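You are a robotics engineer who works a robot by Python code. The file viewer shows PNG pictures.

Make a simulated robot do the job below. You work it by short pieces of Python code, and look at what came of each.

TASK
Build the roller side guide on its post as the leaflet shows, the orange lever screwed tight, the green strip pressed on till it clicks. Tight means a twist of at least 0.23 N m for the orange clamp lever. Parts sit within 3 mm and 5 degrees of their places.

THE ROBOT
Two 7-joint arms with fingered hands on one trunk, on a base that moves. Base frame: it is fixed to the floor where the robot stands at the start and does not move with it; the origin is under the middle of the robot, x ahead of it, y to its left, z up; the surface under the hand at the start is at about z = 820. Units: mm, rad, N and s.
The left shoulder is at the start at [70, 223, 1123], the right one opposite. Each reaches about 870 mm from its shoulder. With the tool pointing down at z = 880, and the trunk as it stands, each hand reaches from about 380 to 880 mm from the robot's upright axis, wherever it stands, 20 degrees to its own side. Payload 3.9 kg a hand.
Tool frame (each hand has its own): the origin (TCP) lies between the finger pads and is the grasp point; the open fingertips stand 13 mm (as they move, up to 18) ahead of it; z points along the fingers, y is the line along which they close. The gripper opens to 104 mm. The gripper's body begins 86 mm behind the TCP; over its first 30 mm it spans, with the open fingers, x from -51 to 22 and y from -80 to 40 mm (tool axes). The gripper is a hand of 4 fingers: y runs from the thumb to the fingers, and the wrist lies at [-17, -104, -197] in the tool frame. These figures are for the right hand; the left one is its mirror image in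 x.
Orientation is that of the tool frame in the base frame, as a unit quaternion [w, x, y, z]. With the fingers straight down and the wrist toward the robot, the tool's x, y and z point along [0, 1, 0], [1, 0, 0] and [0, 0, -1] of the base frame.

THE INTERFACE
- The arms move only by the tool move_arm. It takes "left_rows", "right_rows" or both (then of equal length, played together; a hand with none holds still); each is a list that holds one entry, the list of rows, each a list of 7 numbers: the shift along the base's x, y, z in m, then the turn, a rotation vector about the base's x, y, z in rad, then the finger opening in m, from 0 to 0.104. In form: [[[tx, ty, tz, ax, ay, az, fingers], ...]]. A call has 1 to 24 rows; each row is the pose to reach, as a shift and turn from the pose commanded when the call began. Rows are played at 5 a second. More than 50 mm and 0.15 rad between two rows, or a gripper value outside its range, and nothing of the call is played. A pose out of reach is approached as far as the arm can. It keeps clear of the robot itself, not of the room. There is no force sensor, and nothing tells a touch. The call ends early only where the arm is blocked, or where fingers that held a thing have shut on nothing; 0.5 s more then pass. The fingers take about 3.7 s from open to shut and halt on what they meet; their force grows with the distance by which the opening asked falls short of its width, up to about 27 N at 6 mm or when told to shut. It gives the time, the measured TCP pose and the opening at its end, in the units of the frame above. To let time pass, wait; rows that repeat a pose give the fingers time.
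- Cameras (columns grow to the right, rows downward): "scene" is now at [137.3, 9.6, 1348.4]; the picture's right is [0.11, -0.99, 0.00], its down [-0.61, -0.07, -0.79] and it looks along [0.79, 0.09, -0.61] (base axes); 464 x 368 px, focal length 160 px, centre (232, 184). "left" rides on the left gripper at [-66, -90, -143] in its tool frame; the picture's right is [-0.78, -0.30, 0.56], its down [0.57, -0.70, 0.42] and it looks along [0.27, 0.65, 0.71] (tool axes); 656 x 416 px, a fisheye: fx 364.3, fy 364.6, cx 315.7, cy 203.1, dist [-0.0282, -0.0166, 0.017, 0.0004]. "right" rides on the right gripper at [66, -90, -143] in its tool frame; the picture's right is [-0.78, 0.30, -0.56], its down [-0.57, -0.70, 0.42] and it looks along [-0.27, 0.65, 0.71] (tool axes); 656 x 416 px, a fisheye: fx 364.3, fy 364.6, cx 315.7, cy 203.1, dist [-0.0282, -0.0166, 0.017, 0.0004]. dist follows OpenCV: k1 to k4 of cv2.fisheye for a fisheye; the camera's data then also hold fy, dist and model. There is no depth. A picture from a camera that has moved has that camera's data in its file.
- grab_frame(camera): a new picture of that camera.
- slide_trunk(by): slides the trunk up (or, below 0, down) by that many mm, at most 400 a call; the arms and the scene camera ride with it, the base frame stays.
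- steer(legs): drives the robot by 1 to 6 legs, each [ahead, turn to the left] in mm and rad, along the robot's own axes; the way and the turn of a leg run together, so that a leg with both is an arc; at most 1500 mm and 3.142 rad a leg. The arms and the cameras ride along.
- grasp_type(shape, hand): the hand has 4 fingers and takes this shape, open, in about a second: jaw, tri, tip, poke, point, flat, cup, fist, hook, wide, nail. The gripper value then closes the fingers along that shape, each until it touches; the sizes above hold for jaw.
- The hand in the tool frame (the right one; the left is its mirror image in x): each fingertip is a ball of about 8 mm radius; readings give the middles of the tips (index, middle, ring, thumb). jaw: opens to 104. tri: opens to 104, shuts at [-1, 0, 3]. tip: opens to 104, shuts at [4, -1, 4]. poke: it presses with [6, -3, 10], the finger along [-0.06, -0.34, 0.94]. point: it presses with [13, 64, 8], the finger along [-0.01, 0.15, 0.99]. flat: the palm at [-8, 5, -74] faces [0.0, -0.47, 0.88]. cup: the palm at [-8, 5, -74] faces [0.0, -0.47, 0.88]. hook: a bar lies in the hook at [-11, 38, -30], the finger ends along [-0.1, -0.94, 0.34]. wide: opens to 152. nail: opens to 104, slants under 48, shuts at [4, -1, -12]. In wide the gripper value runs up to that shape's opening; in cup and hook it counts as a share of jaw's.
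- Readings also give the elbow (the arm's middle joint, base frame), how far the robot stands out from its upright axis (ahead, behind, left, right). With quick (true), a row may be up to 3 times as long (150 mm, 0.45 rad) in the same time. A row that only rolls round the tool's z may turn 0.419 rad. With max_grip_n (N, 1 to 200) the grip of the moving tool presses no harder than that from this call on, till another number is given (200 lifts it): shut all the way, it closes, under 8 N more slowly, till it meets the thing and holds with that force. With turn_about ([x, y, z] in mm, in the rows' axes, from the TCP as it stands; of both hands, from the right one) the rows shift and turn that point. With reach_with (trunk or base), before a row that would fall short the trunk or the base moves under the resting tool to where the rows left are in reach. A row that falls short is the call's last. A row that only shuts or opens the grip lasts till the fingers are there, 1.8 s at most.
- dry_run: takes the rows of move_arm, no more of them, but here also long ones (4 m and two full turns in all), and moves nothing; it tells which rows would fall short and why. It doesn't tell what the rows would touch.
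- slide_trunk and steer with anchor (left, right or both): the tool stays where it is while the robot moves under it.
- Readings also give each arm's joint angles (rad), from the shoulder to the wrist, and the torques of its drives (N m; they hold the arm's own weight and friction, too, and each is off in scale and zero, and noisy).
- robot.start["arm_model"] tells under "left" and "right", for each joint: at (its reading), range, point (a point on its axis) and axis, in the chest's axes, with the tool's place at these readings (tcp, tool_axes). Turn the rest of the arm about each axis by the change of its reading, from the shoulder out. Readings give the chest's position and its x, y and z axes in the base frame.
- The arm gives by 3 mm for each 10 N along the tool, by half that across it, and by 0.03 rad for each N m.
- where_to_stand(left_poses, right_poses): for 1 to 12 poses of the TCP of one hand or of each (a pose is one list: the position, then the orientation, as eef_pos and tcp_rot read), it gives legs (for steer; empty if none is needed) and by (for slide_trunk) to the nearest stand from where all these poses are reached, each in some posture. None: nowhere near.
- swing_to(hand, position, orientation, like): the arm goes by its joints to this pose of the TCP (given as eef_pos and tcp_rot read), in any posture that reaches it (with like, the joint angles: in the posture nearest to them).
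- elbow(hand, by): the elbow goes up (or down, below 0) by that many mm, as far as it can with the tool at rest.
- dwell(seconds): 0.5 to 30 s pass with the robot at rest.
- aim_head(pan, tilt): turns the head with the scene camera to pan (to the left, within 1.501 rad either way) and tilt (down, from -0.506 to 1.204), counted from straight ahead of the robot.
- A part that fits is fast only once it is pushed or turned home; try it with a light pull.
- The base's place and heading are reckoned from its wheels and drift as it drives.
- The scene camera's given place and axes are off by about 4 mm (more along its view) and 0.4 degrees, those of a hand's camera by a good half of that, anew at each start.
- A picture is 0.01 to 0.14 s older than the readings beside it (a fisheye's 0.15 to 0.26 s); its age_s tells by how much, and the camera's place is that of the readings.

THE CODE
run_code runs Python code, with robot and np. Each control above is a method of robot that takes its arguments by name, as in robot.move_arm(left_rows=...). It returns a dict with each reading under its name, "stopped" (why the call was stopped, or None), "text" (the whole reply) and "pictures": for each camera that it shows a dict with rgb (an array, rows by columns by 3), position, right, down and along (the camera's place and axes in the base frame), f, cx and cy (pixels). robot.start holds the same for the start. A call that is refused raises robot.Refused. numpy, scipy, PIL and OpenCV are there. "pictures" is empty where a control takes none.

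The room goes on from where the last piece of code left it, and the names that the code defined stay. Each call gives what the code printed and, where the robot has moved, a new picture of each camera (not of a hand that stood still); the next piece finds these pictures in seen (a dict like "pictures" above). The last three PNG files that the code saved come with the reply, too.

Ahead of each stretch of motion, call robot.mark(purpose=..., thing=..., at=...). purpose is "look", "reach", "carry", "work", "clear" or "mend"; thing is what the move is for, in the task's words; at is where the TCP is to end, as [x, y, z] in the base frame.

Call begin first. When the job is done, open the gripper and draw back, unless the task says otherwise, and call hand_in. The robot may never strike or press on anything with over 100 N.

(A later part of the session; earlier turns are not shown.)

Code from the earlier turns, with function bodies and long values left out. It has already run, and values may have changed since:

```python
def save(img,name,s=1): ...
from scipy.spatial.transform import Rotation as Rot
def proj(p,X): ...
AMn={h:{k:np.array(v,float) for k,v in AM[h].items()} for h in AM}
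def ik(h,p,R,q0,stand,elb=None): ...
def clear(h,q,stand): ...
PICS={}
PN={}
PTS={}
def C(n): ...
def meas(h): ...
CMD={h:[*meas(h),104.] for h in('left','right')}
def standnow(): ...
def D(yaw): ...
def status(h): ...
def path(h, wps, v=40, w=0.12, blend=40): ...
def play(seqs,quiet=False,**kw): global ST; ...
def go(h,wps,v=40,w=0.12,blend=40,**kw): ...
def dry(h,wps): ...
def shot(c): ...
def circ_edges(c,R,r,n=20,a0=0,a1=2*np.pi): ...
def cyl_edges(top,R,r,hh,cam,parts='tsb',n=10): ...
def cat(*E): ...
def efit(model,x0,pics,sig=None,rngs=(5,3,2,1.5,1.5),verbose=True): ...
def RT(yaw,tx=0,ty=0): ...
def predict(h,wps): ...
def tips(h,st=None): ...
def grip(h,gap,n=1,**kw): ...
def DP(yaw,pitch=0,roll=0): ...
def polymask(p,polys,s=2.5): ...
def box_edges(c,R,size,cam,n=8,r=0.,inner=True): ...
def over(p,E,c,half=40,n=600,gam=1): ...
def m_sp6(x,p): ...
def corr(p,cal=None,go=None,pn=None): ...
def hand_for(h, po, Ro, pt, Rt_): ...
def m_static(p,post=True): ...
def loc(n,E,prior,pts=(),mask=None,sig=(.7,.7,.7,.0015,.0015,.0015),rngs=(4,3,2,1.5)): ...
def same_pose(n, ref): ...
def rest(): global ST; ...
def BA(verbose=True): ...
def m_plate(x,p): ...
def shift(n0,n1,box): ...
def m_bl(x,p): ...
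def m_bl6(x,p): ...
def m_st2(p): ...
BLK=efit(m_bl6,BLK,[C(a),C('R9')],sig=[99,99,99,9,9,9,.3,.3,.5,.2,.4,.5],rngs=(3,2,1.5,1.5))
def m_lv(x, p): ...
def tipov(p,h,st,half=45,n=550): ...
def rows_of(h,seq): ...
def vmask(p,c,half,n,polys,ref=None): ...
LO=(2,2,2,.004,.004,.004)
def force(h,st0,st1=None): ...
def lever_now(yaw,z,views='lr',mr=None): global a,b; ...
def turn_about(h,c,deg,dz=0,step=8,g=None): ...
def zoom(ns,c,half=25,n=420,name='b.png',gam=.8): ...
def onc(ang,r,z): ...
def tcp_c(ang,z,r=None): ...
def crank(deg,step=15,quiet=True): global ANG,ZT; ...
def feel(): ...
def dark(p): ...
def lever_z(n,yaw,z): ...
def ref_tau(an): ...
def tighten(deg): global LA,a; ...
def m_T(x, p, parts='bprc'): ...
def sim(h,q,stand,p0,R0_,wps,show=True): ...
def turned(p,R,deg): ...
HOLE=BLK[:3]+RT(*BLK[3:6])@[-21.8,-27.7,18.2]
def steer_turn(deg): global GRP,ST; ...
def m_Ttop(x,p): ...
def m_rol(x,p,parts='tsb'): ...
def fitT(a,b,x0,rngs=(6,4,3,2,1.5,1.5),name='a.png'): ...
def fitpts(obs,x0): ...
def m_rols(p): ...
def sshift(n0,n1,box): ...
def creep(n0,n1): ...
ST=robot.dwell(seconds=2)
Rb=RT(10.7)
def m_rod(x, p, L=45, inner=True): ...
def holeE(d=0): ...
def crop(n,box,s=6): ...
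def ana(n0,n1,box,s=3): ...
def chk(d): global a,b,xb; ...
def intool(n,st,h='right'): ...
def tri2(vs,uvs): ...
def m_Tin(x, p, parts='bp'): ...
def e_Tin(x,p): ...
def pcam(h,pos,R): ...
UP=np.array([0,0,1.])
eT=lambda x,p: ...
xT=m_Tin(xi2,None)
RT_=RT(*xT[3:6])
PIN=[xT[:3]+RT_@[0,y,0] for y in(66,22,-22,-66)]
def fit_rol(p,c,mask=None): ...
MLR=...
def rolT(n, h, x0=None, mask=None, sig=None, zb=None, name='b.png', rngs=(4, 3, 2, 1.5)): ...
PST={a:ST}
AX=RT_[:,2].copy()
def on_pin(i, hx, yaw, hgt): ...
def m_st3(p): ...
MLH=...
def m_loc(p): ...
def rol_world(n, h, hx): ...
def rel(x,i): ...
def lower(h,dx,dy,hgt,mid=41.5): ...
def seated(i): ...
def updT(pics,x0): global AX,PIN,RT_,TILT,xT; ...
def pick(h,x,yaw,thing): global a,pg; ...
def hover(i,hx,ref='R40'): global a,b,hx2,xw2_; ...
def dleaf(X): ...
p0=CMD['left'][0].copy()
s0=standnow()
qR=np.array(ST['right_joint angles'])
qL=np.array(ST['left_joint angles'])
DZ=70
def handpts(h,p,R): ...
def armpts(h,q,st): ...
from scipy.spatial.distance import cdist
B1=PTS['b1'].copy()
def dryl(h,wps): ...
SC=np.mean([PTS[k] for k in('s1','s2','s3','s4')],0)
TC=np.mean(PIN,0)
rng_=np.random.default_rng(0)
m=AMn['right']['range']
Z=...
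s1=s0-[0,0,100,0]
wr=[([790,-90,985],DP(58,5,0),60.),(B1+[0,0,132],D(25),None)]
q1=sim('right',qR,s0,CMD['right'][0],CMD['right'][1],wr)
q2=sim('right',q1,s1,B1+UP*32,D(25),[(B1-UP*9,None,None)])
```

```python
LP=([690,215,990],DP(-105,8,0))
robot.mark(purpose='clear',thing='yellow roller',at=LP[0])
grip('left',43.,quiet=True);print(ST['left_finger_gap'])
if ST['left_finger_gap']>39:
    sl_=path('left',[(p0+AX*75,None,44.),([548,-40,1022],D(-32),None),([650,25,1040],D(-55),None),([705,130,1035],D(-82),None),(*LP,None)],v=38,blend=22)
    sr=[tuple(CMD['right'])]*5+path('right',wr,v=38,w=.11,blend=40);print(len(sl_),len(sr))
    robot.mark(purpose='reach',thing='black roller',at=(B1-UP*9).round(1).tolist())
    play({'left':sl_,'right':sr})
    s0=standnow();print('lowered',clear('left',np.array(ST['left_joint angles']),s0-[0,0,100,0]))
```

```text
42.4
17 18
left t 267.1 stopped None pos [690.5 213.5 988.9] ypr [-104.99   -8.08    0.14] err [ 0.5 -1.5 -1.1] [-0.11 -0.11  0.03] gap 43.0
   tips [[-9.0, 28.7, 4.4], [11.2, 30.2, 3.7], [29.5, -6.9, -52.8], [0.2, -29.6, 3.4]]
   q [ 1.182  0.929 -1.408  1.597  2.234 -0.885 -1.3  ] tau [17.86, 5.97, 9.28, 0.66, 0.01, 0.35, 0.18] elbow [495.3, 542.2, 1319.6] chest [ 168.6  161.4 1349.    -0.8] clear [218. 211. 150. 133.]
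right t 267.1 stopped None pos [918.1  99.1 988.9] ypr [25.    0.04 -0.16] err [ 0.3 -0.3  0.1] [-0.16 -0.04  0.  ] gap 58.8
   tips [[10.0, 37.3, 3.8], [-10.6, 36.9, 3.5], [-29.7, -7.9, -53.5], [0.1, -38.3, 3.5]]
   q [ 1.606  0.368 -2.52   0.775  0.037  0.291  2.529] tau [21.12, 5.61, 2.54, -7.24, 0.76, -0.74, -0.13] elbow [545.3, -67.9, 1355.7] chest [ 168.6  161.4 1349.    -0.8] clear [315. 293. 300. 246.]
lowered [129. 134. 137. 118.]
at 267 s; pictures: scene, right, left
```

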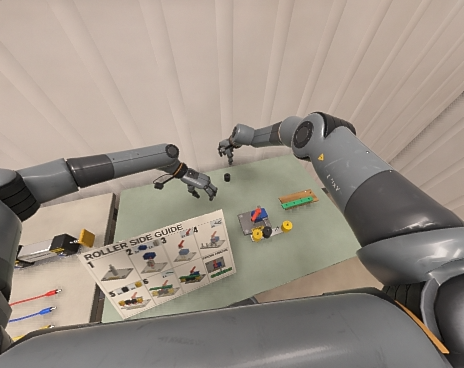

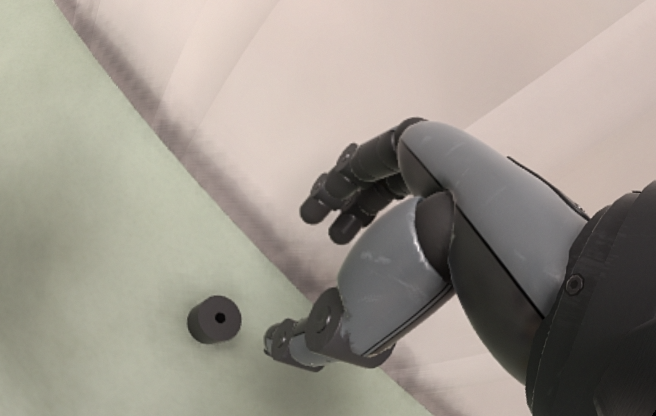

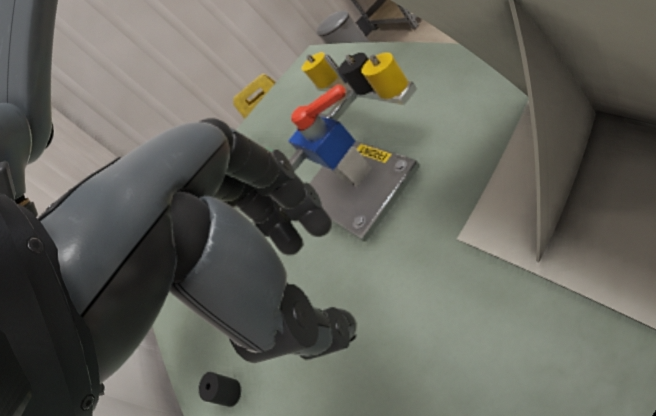

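```python
def slide(by):
    global ST
    m0={h:meas(h)[0] for h in CMD};ST=robot.slide_trunk(by=by)
    for h in CMD: CMD[h][0]=CMD[h][0]+UP*by;print(h,(meas(h)[0]-m0[h]).round(1));status(h)
slide(-100);rest();b=shot('right');PST[b]=ST
xb1=fit_rol(corr(PICS[b],pn=np.zeros(6)),B1)
print(robot.dry_run(right_rows=[[[0,0,0,0,0,0,.06]]])['text'],tips('right').round(1))
```

```text
left [  -0.7    1.5 -100.1]
left t 268.9 stopped None pos [689.8 215.  888.8] ypr [-104.99   -8.08    0.14] err [-0.2  0.  -1.2] [-0.11 -0.11  0.03] gap 43.0
   tips [[-9.0, 28.7, 4.4], [11.2, 30.2, 3.7], [29.5, -6.9, -52.8], [0.2, -29.6, 3.4]]
   q [ 1.182  0.929 -1.41   1.595  2.236 -0.885 -1.304] tau [17.35, 4.79, 9.04, 0.22, -0.06, 0.47, 0.04] elbow [497.3, 544.9, 1223.2] chest [ 168.1  162.3 1250.5   -0.8] clear [130. 134. 137. 118.]
right [ -1.    0.  -97.5]
right t 268.9 stopped None pos [917.1  99.1 891.4] ypr [25.    0.04 -0.16] err [-0.7 -0.3  2.6] [-0.16 -0.04  0.  ] gap 58.8
   tips [[10.0, 37.3, 3.8], [-10.6, 36.9, 3.5], [-29.7, -7.9, -53.5], [0.1, -38.3, 3.5]]
   q [ 1.6    0.372 -2.512  0.77   0.017  0.293  2.538] tau [20.83, 5.0, 2.86, -7.67, 0.88, -0.73, -0.09] elbow [545.3, -65.7, 1257.7] chest [ 168.1  162.3 1250.5   -0.8] clear [254. 248. 280. 232.]
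pic R49
fit [917.32  96.6  820.94   0.     0.    18.87  35.7    4.38] sd [0.27 0.07 0.46 0.01 0.01 0.05 0.05 0.07] med px 0.14 n 60
every row is in reach
right fingertips at the last pose, as now bent (base frame): [[947.0, 124.0, 886.0], [956.0, 105.0, 886.0], [924.0, 69.0, 944.0], [884.0, 83.0, 887.0]] [[947.7 124.6 886.6]
 [956.  105.8 887. ]
 [923.5  69.7 944.1]
 [883.3  83.7 887. ]]
at 269 s; pictures: scene, right, left, b.png
```

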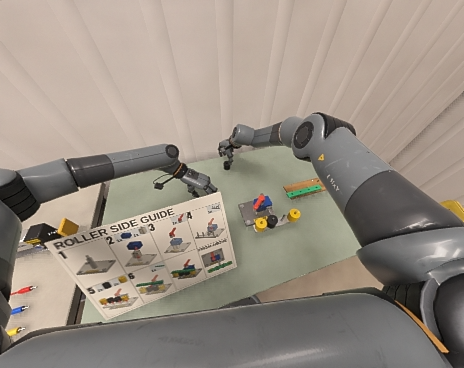

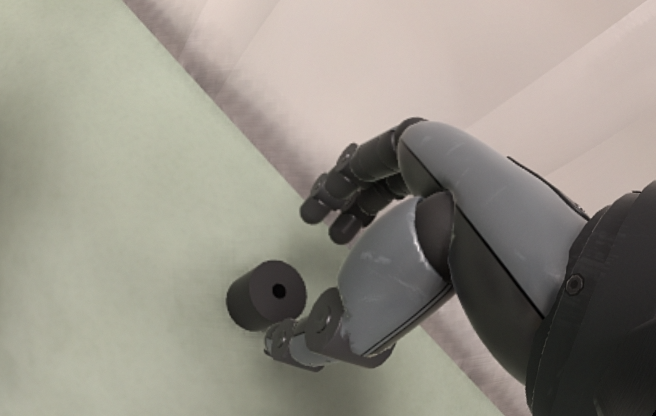

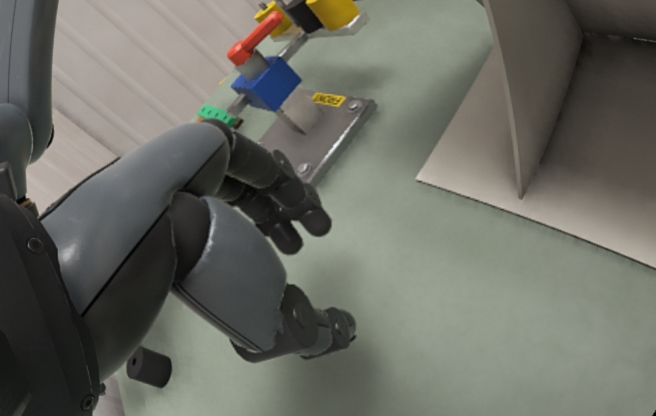

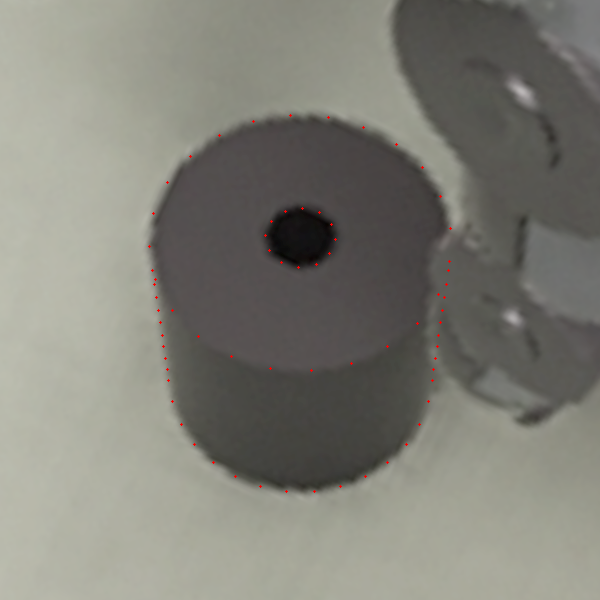

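```python
CMD['right'][0]=meas('right')[0]+[.1,-.5,-.4]
b=pick('right',xb1,25,'black roller')
MRR=[[(631-u,v) for u,v in P_] for P_ in MLR]
hr=rolT(b,'right',[1,-1.5,821.4-meas('right')[0][2],0,0,18.9,35.7,4.4],MRR,[9,9,.5,.3,.3,.05,.05,.1])
```

```text
right t 272.2 stopped None pos [914.6  97.6 847.1] ypr [25.    0.04 -0.16] err [-1.4  0.5 -0.9] [-0.16 -0.04  0.  ] gap 29.5
   tips [[9.5, 22.1, 4.0], [-10.5, 20.7, 4.0], [-30.0, -7.3, -58.7], [0.3, -24.2, 3.1]]
   q [ 1.475  0.318 -2.494  0.639  0.042  0.29   2.482] tau [20.65, 5.16, 2.49, -7.82, 0.81, -0.73, -0.06] elbow [543.5, -62.8, 1213.6] chest [ 168.6  161.6 1249.2   -0.8] clear [232. 231. 276. 225.]
pic R50
fit [ -0.67  -2.44 -25.87  -0.2    0.01  18.89  35.7    4.39] sd [0.25 0.16 0.38 0.21 0.21 0.05 0.05 0.06] med px 0.14 n 41
at 272 s; pictures: scene, right, b.png
```

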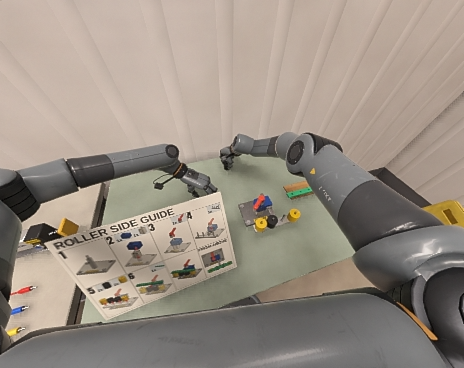

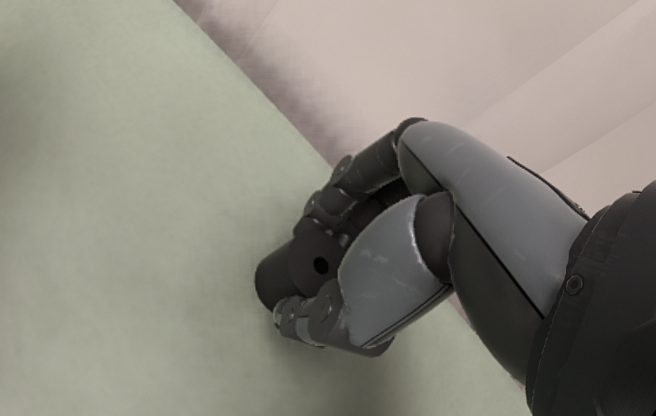

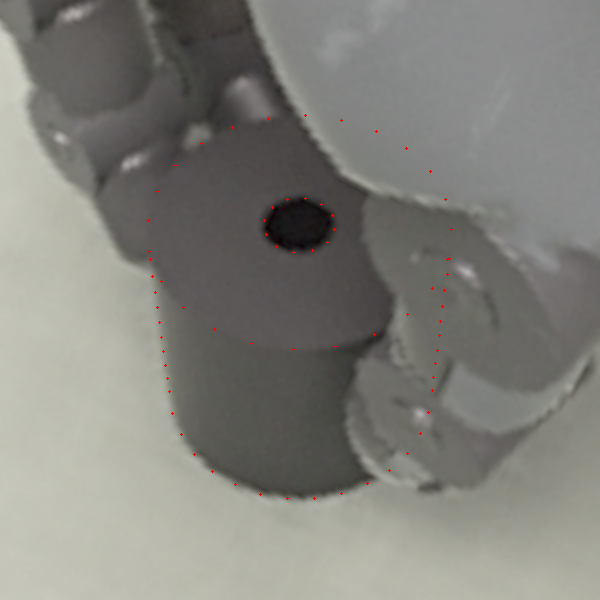

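```python
robot.mark(purpose='carry',thing='black roller',at=on_pin(2,hr,22,0)[0].round(1).tolist())
slide(175);rest();a=shot('left');b=shot('right');PST[b]=ST;PST[a]=ST
for h in CMD: CMD[h][0]=meas(h)[0].copy()
hr2=rolT(b,'right',hr,MRR,[9,9,.3,2,2,.05,.05,.1])
ML2=[[(2.5*u,2.5*v) for u,v in[(0,190),(205,115),(260,140),(305,178),(336,225),(300,258),(360,320),(342,348),(240,362),(170,310),(100,416),(0,416)]]]
pa=loc(a,m_st2,np.zeros(6),mask=ML2,sig=LO,rngs=(5,4,3,2,1.5))
save(over(pa,cat(m_st2(pa),m_T(xT,pa),*[m_rol(seated(i),pa) for i in(0,1,3)]),HOLE+Rb@[-20,0,0],120,900,.7),'a.png')
pp,Rp=on_pin(2,hr2,22,53.5)
wp=[([780,-30,1025],D(22),None),([650,-85,1022],None,None),(pp+[10,-2,28],Rp,None),(pp,Rp,None)]
predict('right',wp+[(pp-UP*53,None,None)]);dry('right',wp+[(pp-UP*53,None,None)])
```

```text
left [ -0.4  -0.3 175.5]
left t 275.3 stopped None pos [ 689.5  214.6 1063.9] ypr [-104.98   -8.09    0.02] err [-0.5 -0.4 -1.1] [-0.1   0.    0.02] gap 43.0
   tips [[-9.0, 28.7, 4.4], [11.2, 30.2, 3.7], [29.5, -6.9, -52.8], [0.2, -29.6, 3.4]]
   q [ 1.182  0.929 -1.412  1.599  2.236 -0.883 -1.302] tau [17.94, 5.64, 9.86, 0.55, 0.12, 0.32, 0.14] elbow [495.1, 541.1, 1390.6] chest [ 169.   161.6 1424.6   -0.8] clear [288. 268. 167. 168.]
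right [ -0.5   0.4 174. ]
right t 275.3 stopped None pos [ 914.1   98.  1021.1] ypr [25.    0.04 -0.16] err [-1.9  0.9 -1.9] [-0.16 -0.04  0.  ] gap 27.5
   tips [[8.0, 21.6, 5.2], [-10.5, 20.7, 4.0], [-29.1, -4.9, -63.9], [0.3, -24.2, 3.1]]
   q [ 1.466  0.325 -2.461  0.628 -0.023  0.298  2.513] tau [21.2, 5.43, 3.0, -7.62, 0.76, -0.82, 0.01] elbow [538.3, -63.5, 1388.0] chest [ 169.   161.6 1424.6   -0.8] clear [338. 310. 312. 252.]
pic L66
pic R51
fit [ -2.06  -0.79 -26.2   -0.58   0.38  18.84  35.68   4.39] sd [0.23 0.14 0.29 0.24 0.3  0.05 0.05 0.06] med px 0.16 n 41
loc L66 [-0.78 -0.92 -0.18] [ 1.9  3.5 -1.9] med 0.30 179 []
pred right min clear [358. 314. 219. 197.] end [499. 345. 219. 215.] q [ 1.19  1.24 -2.42  1.94 -0.77 -0.61  2.45] elbow [ 416. -300. 1417.] err 0.0
every row is in reach
right fingertips at the last pose, as now bent (base frame): [[560.0, -55.0, 921.0], [566.0, -74.0, 922.0], [547.0, -102.0, 990.0], [519.0, -81.0, 922.0]]
at 276 s; pictures: scene, right, left, b.png, a.png
```

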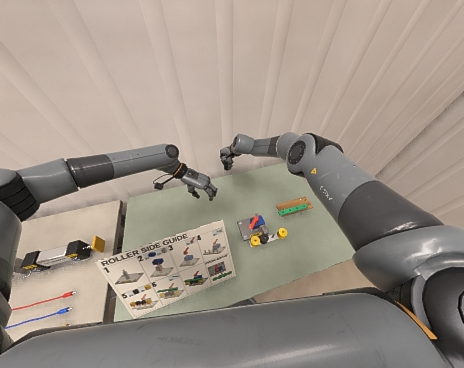

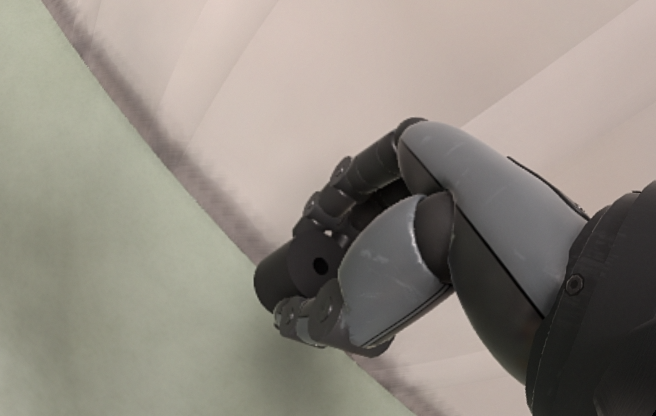

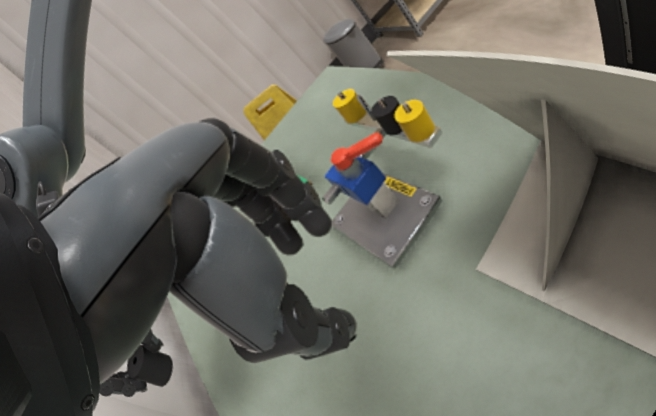

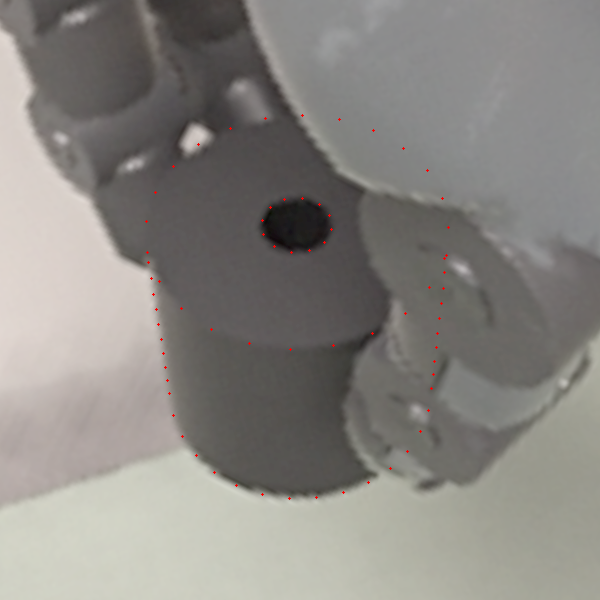

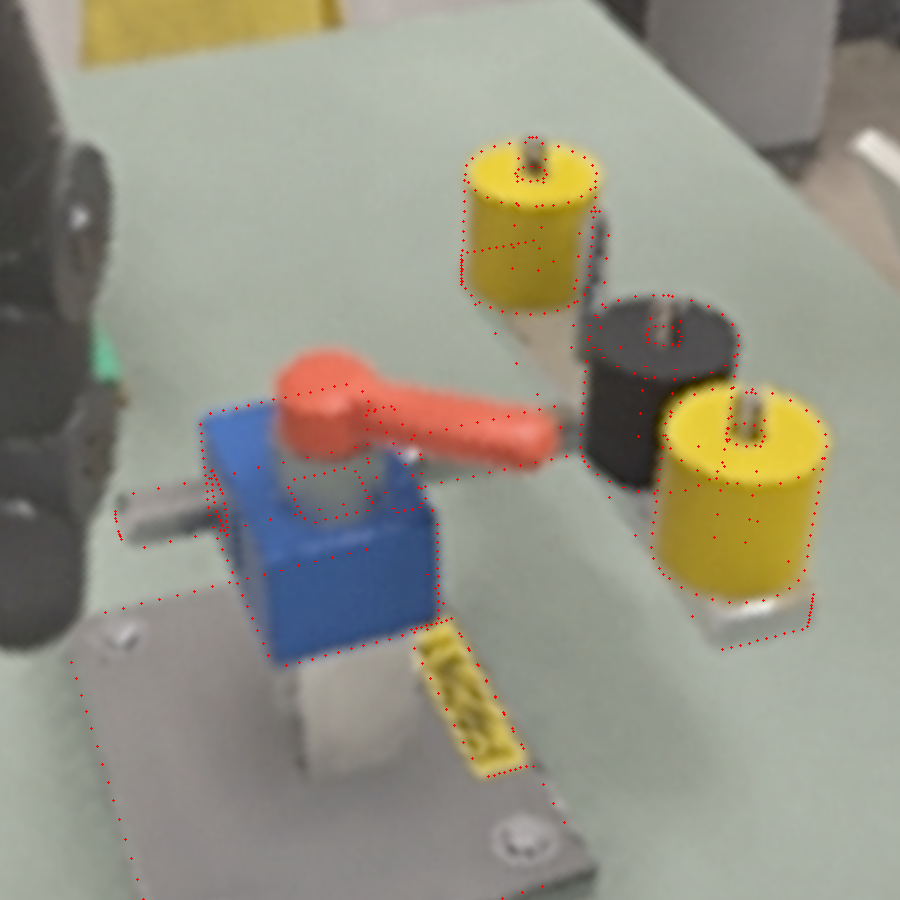

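```python
go('right',wp,v=34,w=.11,blend=22);rest()
a=shot('left');b=shot('right');PST[b]=ST
hr3=rolT(b,'right',hr2,MRR,[9,9,.3,2,2,.05,.05,.1])
def m_loc2(p,idx=(0,1,3)):
    y=xT;o=y[:3];cam=p['position']
    E=[m_bl6(BLK,p),cyl_edges(PIN[2]+AX*44,RT_,3.85,44,cam,'s',10)]
    for i in idx: E+=[cyl_edges(PIN[i]+AX*35.7,RT_,18.9,35.7,cam,'t'),cyl_edges(PIN[i]+AX*44,RT_,3.85,8,cam,'s',3)]
    return cat(*E)
pa=loc(a,lambda p:cat(m_static(p,False),m_loc2(p)),same_pose(a,'L66'),mask=ML2,sig=LO,rngs=(3,2,1.5))
MRH=[[(2.5*(628-u),2.5*v) for u,v in MLH[0]]]
pb=loc(b,lambda p:cat(m_static(p,False),m_loc2(p)),np.zeros(6),mask=MRH,sig=(1.5,1.5,.8,.003,.003,.003),rngs=(4,3,2,1.5))
xw=rol_world(b,'right',hr3);rel(xw,2)
xw2_=efit(m_rol,xw,[polymask(C(b),MRR,1),C(a)],sig=[9,9,1,1,1,.05,.05,.1],rngs=(3,2,1.5,1.2));rel(xw2_,2)
save(np.hstack([over(C(n),cat(m_rol(xw2_,C(n)),m_loc2(C(n))),PIN[2]+UP*45,70,800,.6) for n in(a,b)]),'a.png')
```

```text
right t 279.5 stopped None pos [541.9 -72.5 978.3] ypr [22.17 -1.68  0.17] err [-0.5 -0.7 -1. ] [ 0.17 -0.26  0.17] gap 28.5
   tips [[8.6, 22.3, 4.6], [-10.5, 20.7, 4.0], [-30.3, -4.2, -64.2], [-0.1, -24.5, 3.6]]
   q [ 1.018  1.499 -2.142  2.147 -0.611 -0.525  2.07 ] tau [8.26, 5.61, 4.12, 4.42, -0.56, -0.32, -0.01] elbow [350.7, -334.3, 1431.5] chest [ 168.8  161.3 1422.8   -0.8] clear [514. 353. 228. 234.]
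pic L67
pic R52
fit [  0.94  -0.16 -25.74   0.26   0.24  18.91  35.7    4.45] sd [0.25 0.16 0.31 0.27 0.37 0.05 0.05 0.07] med px 0.27 n 43
loc L67 [ 0.08 -1.13 -1.65] [ 0.1  5.3 -3. ] med 0.28 263 []
loc R52 [ 2.67  0.42 -0.5 ] [0.8 9.1 3.7] med 0.46 186 []
bottom vs pin [ 3.3   1.31 51.2 ] tilt [ 0.25 -1.12]
fit [543.81 -71.13 951.7    1.06  -0.78  18.9   35.7    4.44] sd [0.15 0.12 0.15 0.27 0.26 0.05 0.05 0.07] med px 0.19 n 99
bottom vs pin [ 2.73  1.44 52.08] tilt [ 0.12 -1.16]
at 280 s; pictures: scene, right, b.png, a.png
```

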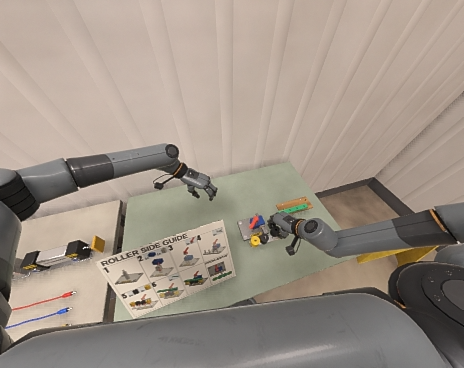

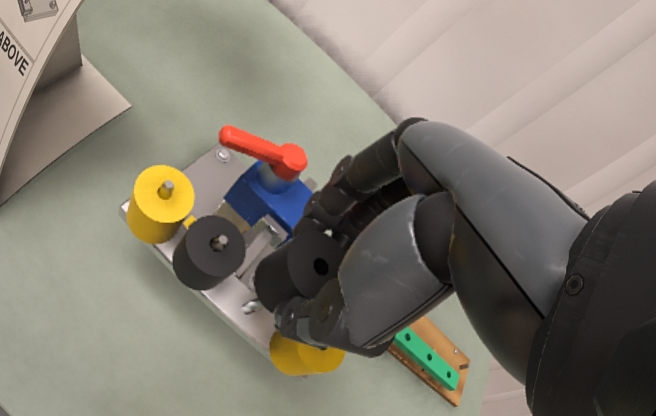

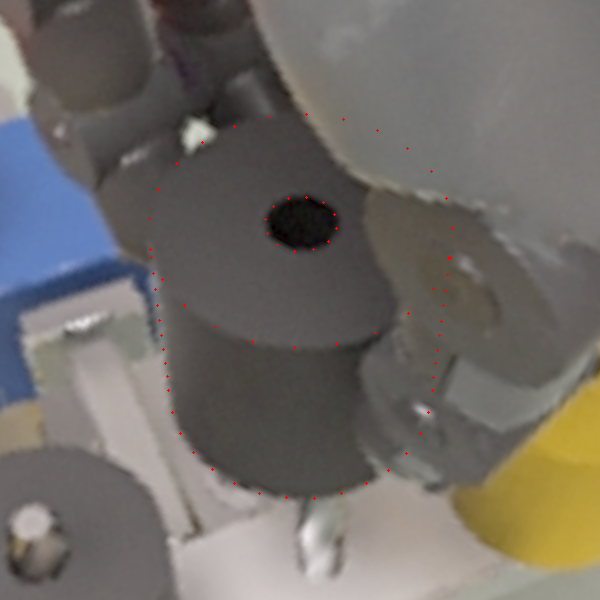

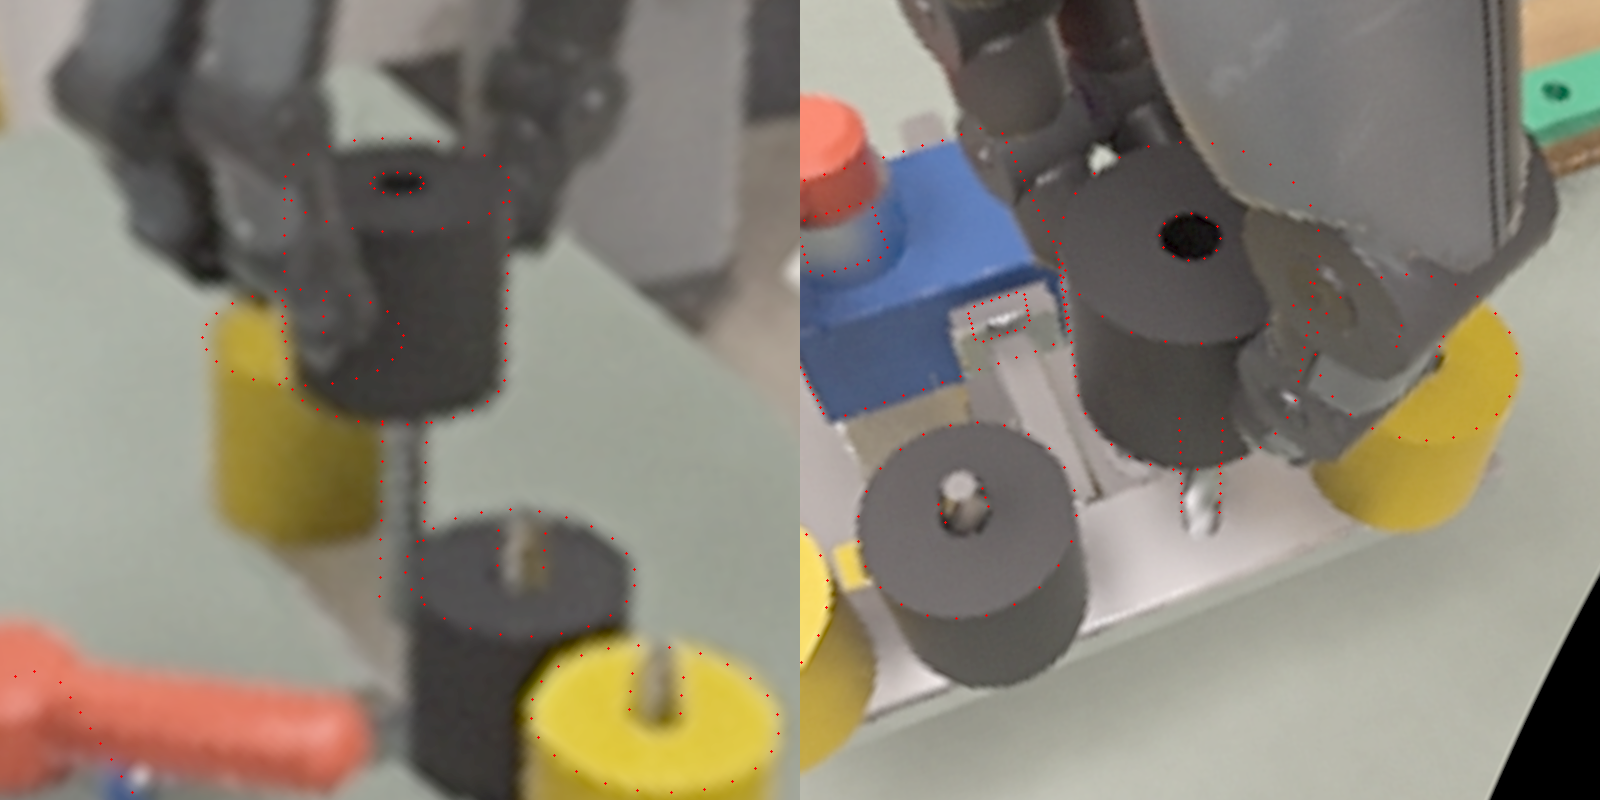

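```python
Rc=Rot.from_rotvec(-np.radians(.8)*RT_[:,0]);pc=xw2_[:3]+RT_@[-2.5,-1.4,-3]+Rc.apply(CMD['right'][0]-xw2_[:3])
go('right',[(pc,Rc*CMD['right'][1],None)],v=2.2,blend=1);rest()
a0,b0=a,b;a=shot('left');b=shot('right');PST[b]=ST
hr3=rolT(b,'right',hr3,MRR,[9,9,.3,2,2,.05,.05,.1])
pa=loc(a,lambda p:cat(m_static(p,False),m_loc2(p)),same_pose(a,a0),mask=ML2,rngs=(3,2,1.5))
pb=loc(b,lambda p:cat(m_static(p,False),m_loc2(p)),PN[b0],pts=['s2','s3','s4'],mask=MRH,sig=(1.5,1.5,.8,.003,.003,.003),rngs=(4,3,2,1.5))
xw=rol_world(b,'right',hr3);rel(xw,2)
xw2_=efit(m_rol,xw,[polymask(C(b),MRR,1),C(a)],sig=[9,9,1,1,1,.05,.05,.1],rngs=(3,2,1.5,1.2));rel(xw2_,2)
save(np.hstack([over(C(n),cat(m_rol(xw2_,C(n)),m_loc2(C(n))),PIN[2]+UP*45,70,800,.6) for n in(a,b)]),'a.png')
```

```text
right t 280.9 stopped None pos [540.5 -73.4 976. ] ypr [22.18 -1.24 -0.82] err [ 0.3 -0.1 -0.3] [-0.12 -0.08  0.17] gap 28.5
   tips [[8.6, 22.3, 4.6], [-10.5, 20.7, 4.0], [-30.3, -4.2, -64.2], [-0.1, -24.5, 3.6]]
   q [ 1.019  1.491 -2.152  2.149 -0.593 -0.545  2.047] tau [8.95, 5.52, 3.91, 4.71, -0.62, -0.49, -0.05] elbow [353.3, -335.3, 1431.7] chest [ 169.   161.4 1422.8   -0.8] clear [514. 351. 228. 233.]
pic L68
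pic R53
fit [ -2.04  -0.08 -25.94   0.18  -0.34  18.88  35.69   4.44] sd [0.21 0.14 0.28 0.23 0.31 0.05 0.05 0.06] med px 0.13 n 41
loc L68 [ 0.21 -1.24 -1.75] [-0.1  5.3 -3.7] med 0.35 261 []
loc R53 [1.9  1.4  0.07] [-2.4  2.2  3.5] med 0.38 177 [[0.4, 0.0], [0.2, 0.2], [0.2, 0.2]]
bottom vs pin [-0.59  0.06 50.26] tilt [-0.45  0.15]
fit [541.47 -73.14 948.63  -0.1   -1.15  18.88  35.69   4.43] sd [0.14 0.11 0.14 0.24 0.24 0.04 0.05 0.07] med px 0.17 n 101
bottom vs pin [ 0.01 -0.1  49.06] tilt [-0.04  0.05]
at 281 s; pictures: scene, right, b.png, a.png
```

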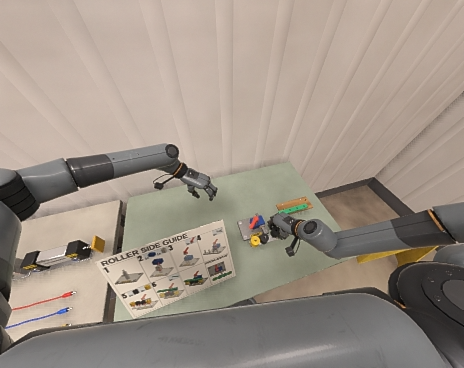

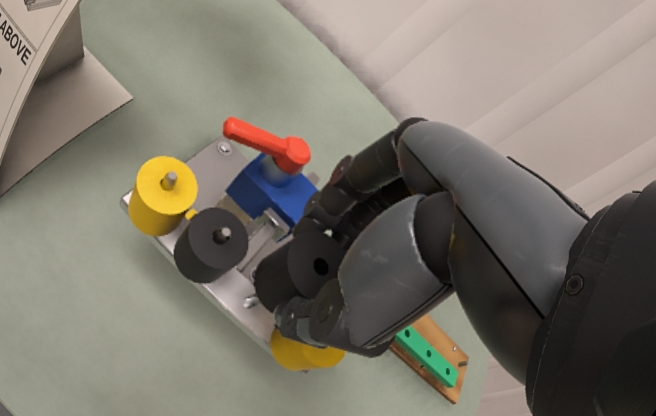

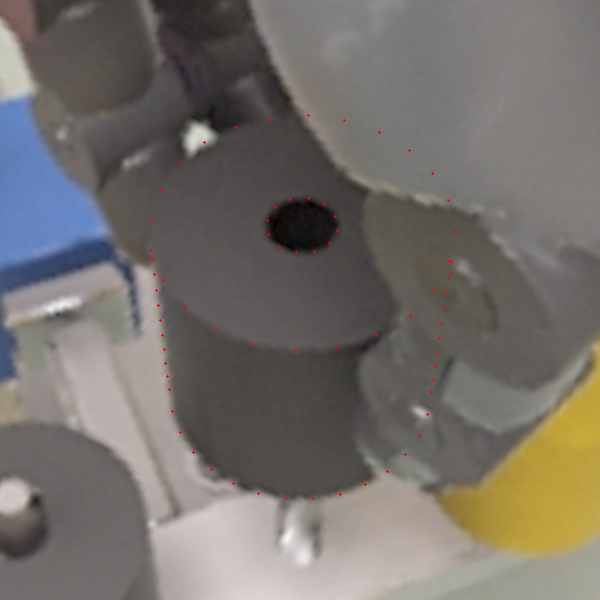

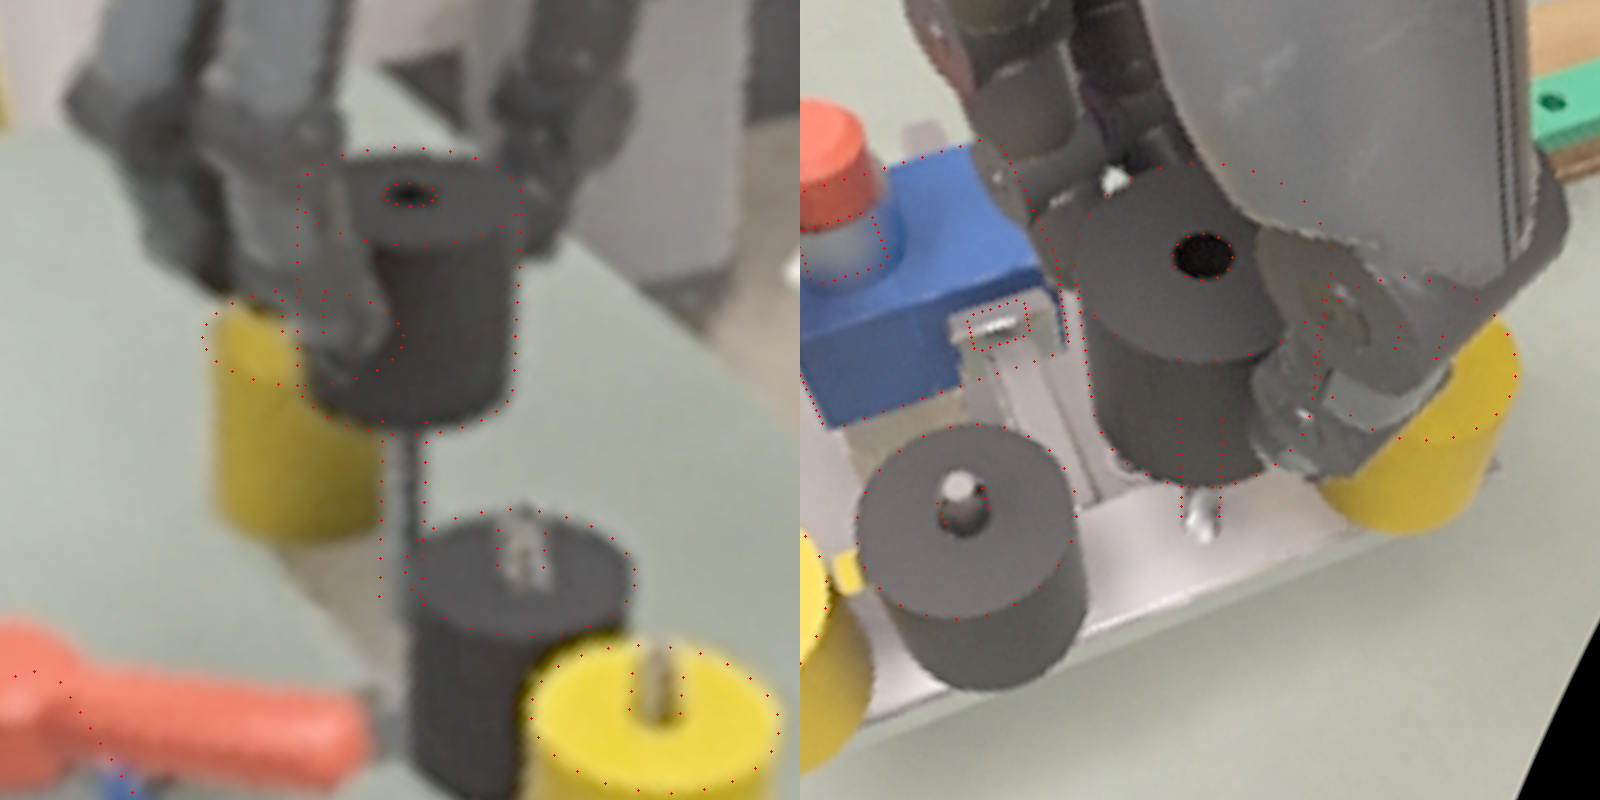

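```python
ok=lower('right',0.1,0,49.1)
a0,b0=a,b;a=shot('left');b=shot('right');PST[b]=ST;PN[a]=same_pose(a,a0)
save(over(C(a),cat(*[m_rol(seated(i),C(a)) for i in range(4)]),PIN[2]+UP*25,90,900,.7),'a.png')
```

```text
F [-0.2 -0.6  0.8] err [-0.6 -1.6 -0.4]
right t 284.5 stopped None pos [541.  -73.8 926.6] ypr [22.02 -1.24 -0.82] err [-0.2 -0.5 -0.8] [-0.12 -0.08  0.01] gap 28.5
   tips [[8.6, 22.3, 4.6], [-10.5, 20.7, 4.0], [-30.3, -4.2, -64.2], [-0.1, -24.5, 3.6]]
   q [ 0.895  1.36  -2.079  1.983 -0.677 -0.552  2.145] tau [9.62, 6.29, 3.88, 4.23, -0.46, -0.6, -0.07] elbow [368.1, -325.3, 1392.1] chest [ 168.9  161.4 1422.8   -0.8] clear [514. 339. 220. 215.]
F [ 0.7  1.5 -2.5]
pic L69
pic R54
at 285 s; pictures: scene, right, a.png
```

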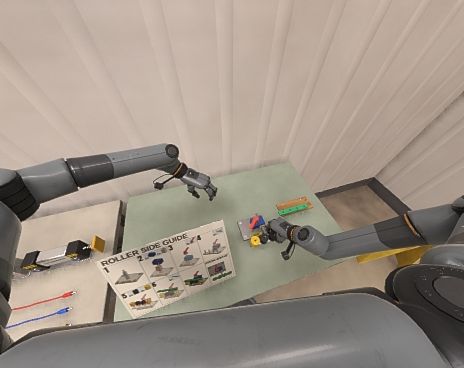

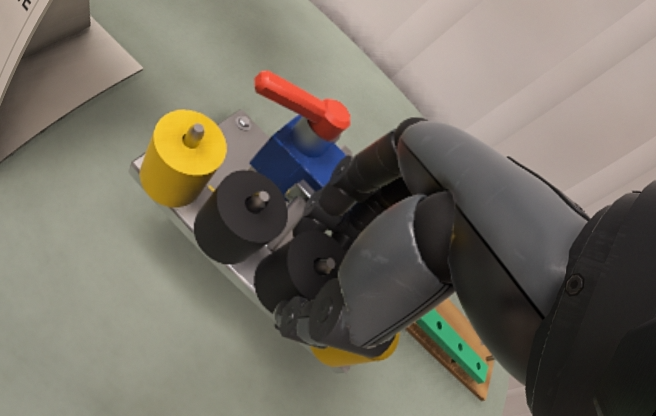

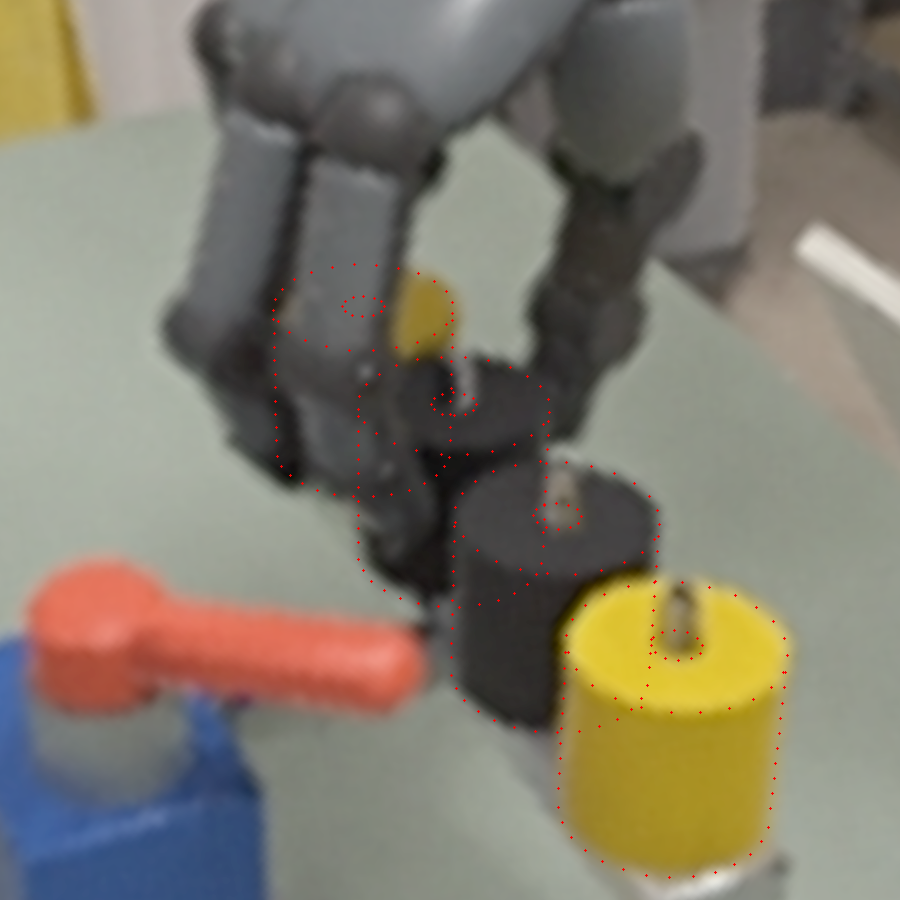

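```python
cand=[]
for n,p in PICS.items():
    if n[0]=='S':continue
    try:
        q=C(n);uv=proj(q,np.array([PTS['s1'],PTS['s4']]));d=np.linalg.norm(SC-q['position'])
        if (uv>5).all() and (uv<[650,410]).all() and d<480 and (SC-q['position'])@q['along']>0: cand.append((round(d),n,(RT(10.6).T@(q['position']-SC)).round().tolist()))
    except Exception as e: pass
print(sorted(cand))
zoom(['L65','L56','L60','L47'],SC,110,450,'a.png')
```

```text
[(306, 'L20', [-128.0, 185.0, 207.0]), (321, 'L19', [-128.0, 185.0, 229.0]), (323, 'L15', [-133.0, 187.0, 227.0]), (332, 'L14', [-133.0, 187.0, 239.0]), (333, 'L13', [-134.0, 188.0, 240.0]), (343, 'L18', [-128.0, 180.0, 263.0]), (370, 'L65', [-248.0, 162.0, 222.0]), (404, 'L64', [-248.0, 163.0, 274.0]), (409, 'L60', [-234.0, 192.0, 275.0]), (410, 'R54', [-235.0, 250.0, 224.0]), (422, 'R16', [-126.0, 317.0, 248.0]), (423, 'R17', [-126.0, 318.0, 249.0]), (438, 'R52', [-232.0, 249.0, 276.0]), (438, 'R53', [-235.0, 251.0, 272.0]), (467, 'L56', [-249.0, 287.0, 271.0])]
at 285 s; pictures: a.png
```

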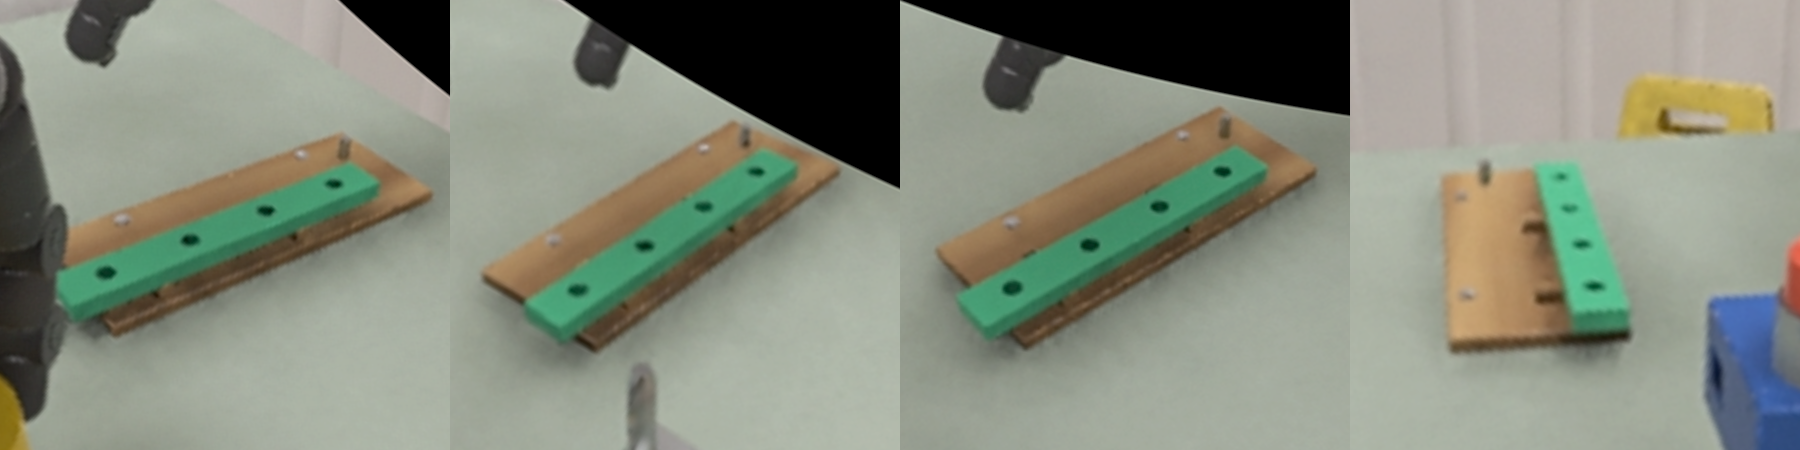

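```python
def m_strip(x,p,holes=(0,1,2,3)):
    # x: middle of the top, yaw, tx, ty, width, length, height, hole radius
    R=RT(*x[3:6]);return cat(box_edges(x[:3]-R[:,2]*x[8]/2,R,x[6:9],p['position'],n=12,r=1.,inner=False),*[circ_edges(x[:3]+R[:,1]*(66-44*i),R,x[9],12) for i in holes])
xs=efit(m_strip,[*SC,10.6,0,0,24,174,11,4.4],[C(n) for n in('L56','L60','L64','L47','L19','R40')],sig=[3,3,1,1,.2,.2,3,3,3,1],rngs=(4,3,2,1.5,1.2))
save(np.hstack([over(C(n),m_strip(xs,C(n)),SC,105,600,.8) for n in('L60','L19','L47')]),'a.png')
save(over(C('R40'),None,PTS['s1'],35,700,.7),'b.png')
p0=CMD['right'][0].copy()
wp=[(p0+AX*60,None,44.),([640,-190,975],D(12),None),(SC+UP*70,D(10.6),46.),(SC+UP*38,D(10.6),None)]
predict('right',wp+[(SC-UP*3,None,None)]);dry('right',wp+[(SC-UP*3,None,None)])
```

```text
fit [ 703.59 -249.83  846.22   10.84    0.19    0.01   24.14  177.17   10.54    4.23] sd [0.1  0.09 0.11 0.06 0.08 0.19 0.14 0.23 0.17 0.06] med px 0.21 n 595
pred right min clear [495. 343. 223. 222.] end [495. 450. 417. 348.] q [ 0.42  1.   -1.22  0.98 -0.55  0.12  1.89] elbow [ 347. -285. 1269.] err 0.0
every row is in reach
right fingertips at the last pose, as now bent (base frame): [[724.0, -237.0, 839.0], [727.0, -257.0, 839.0], [705.0, -280.0, 907.0], [679.0, -255.0, 839.0]]
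at 285 s; pictures: scene, a.png, b.png
```

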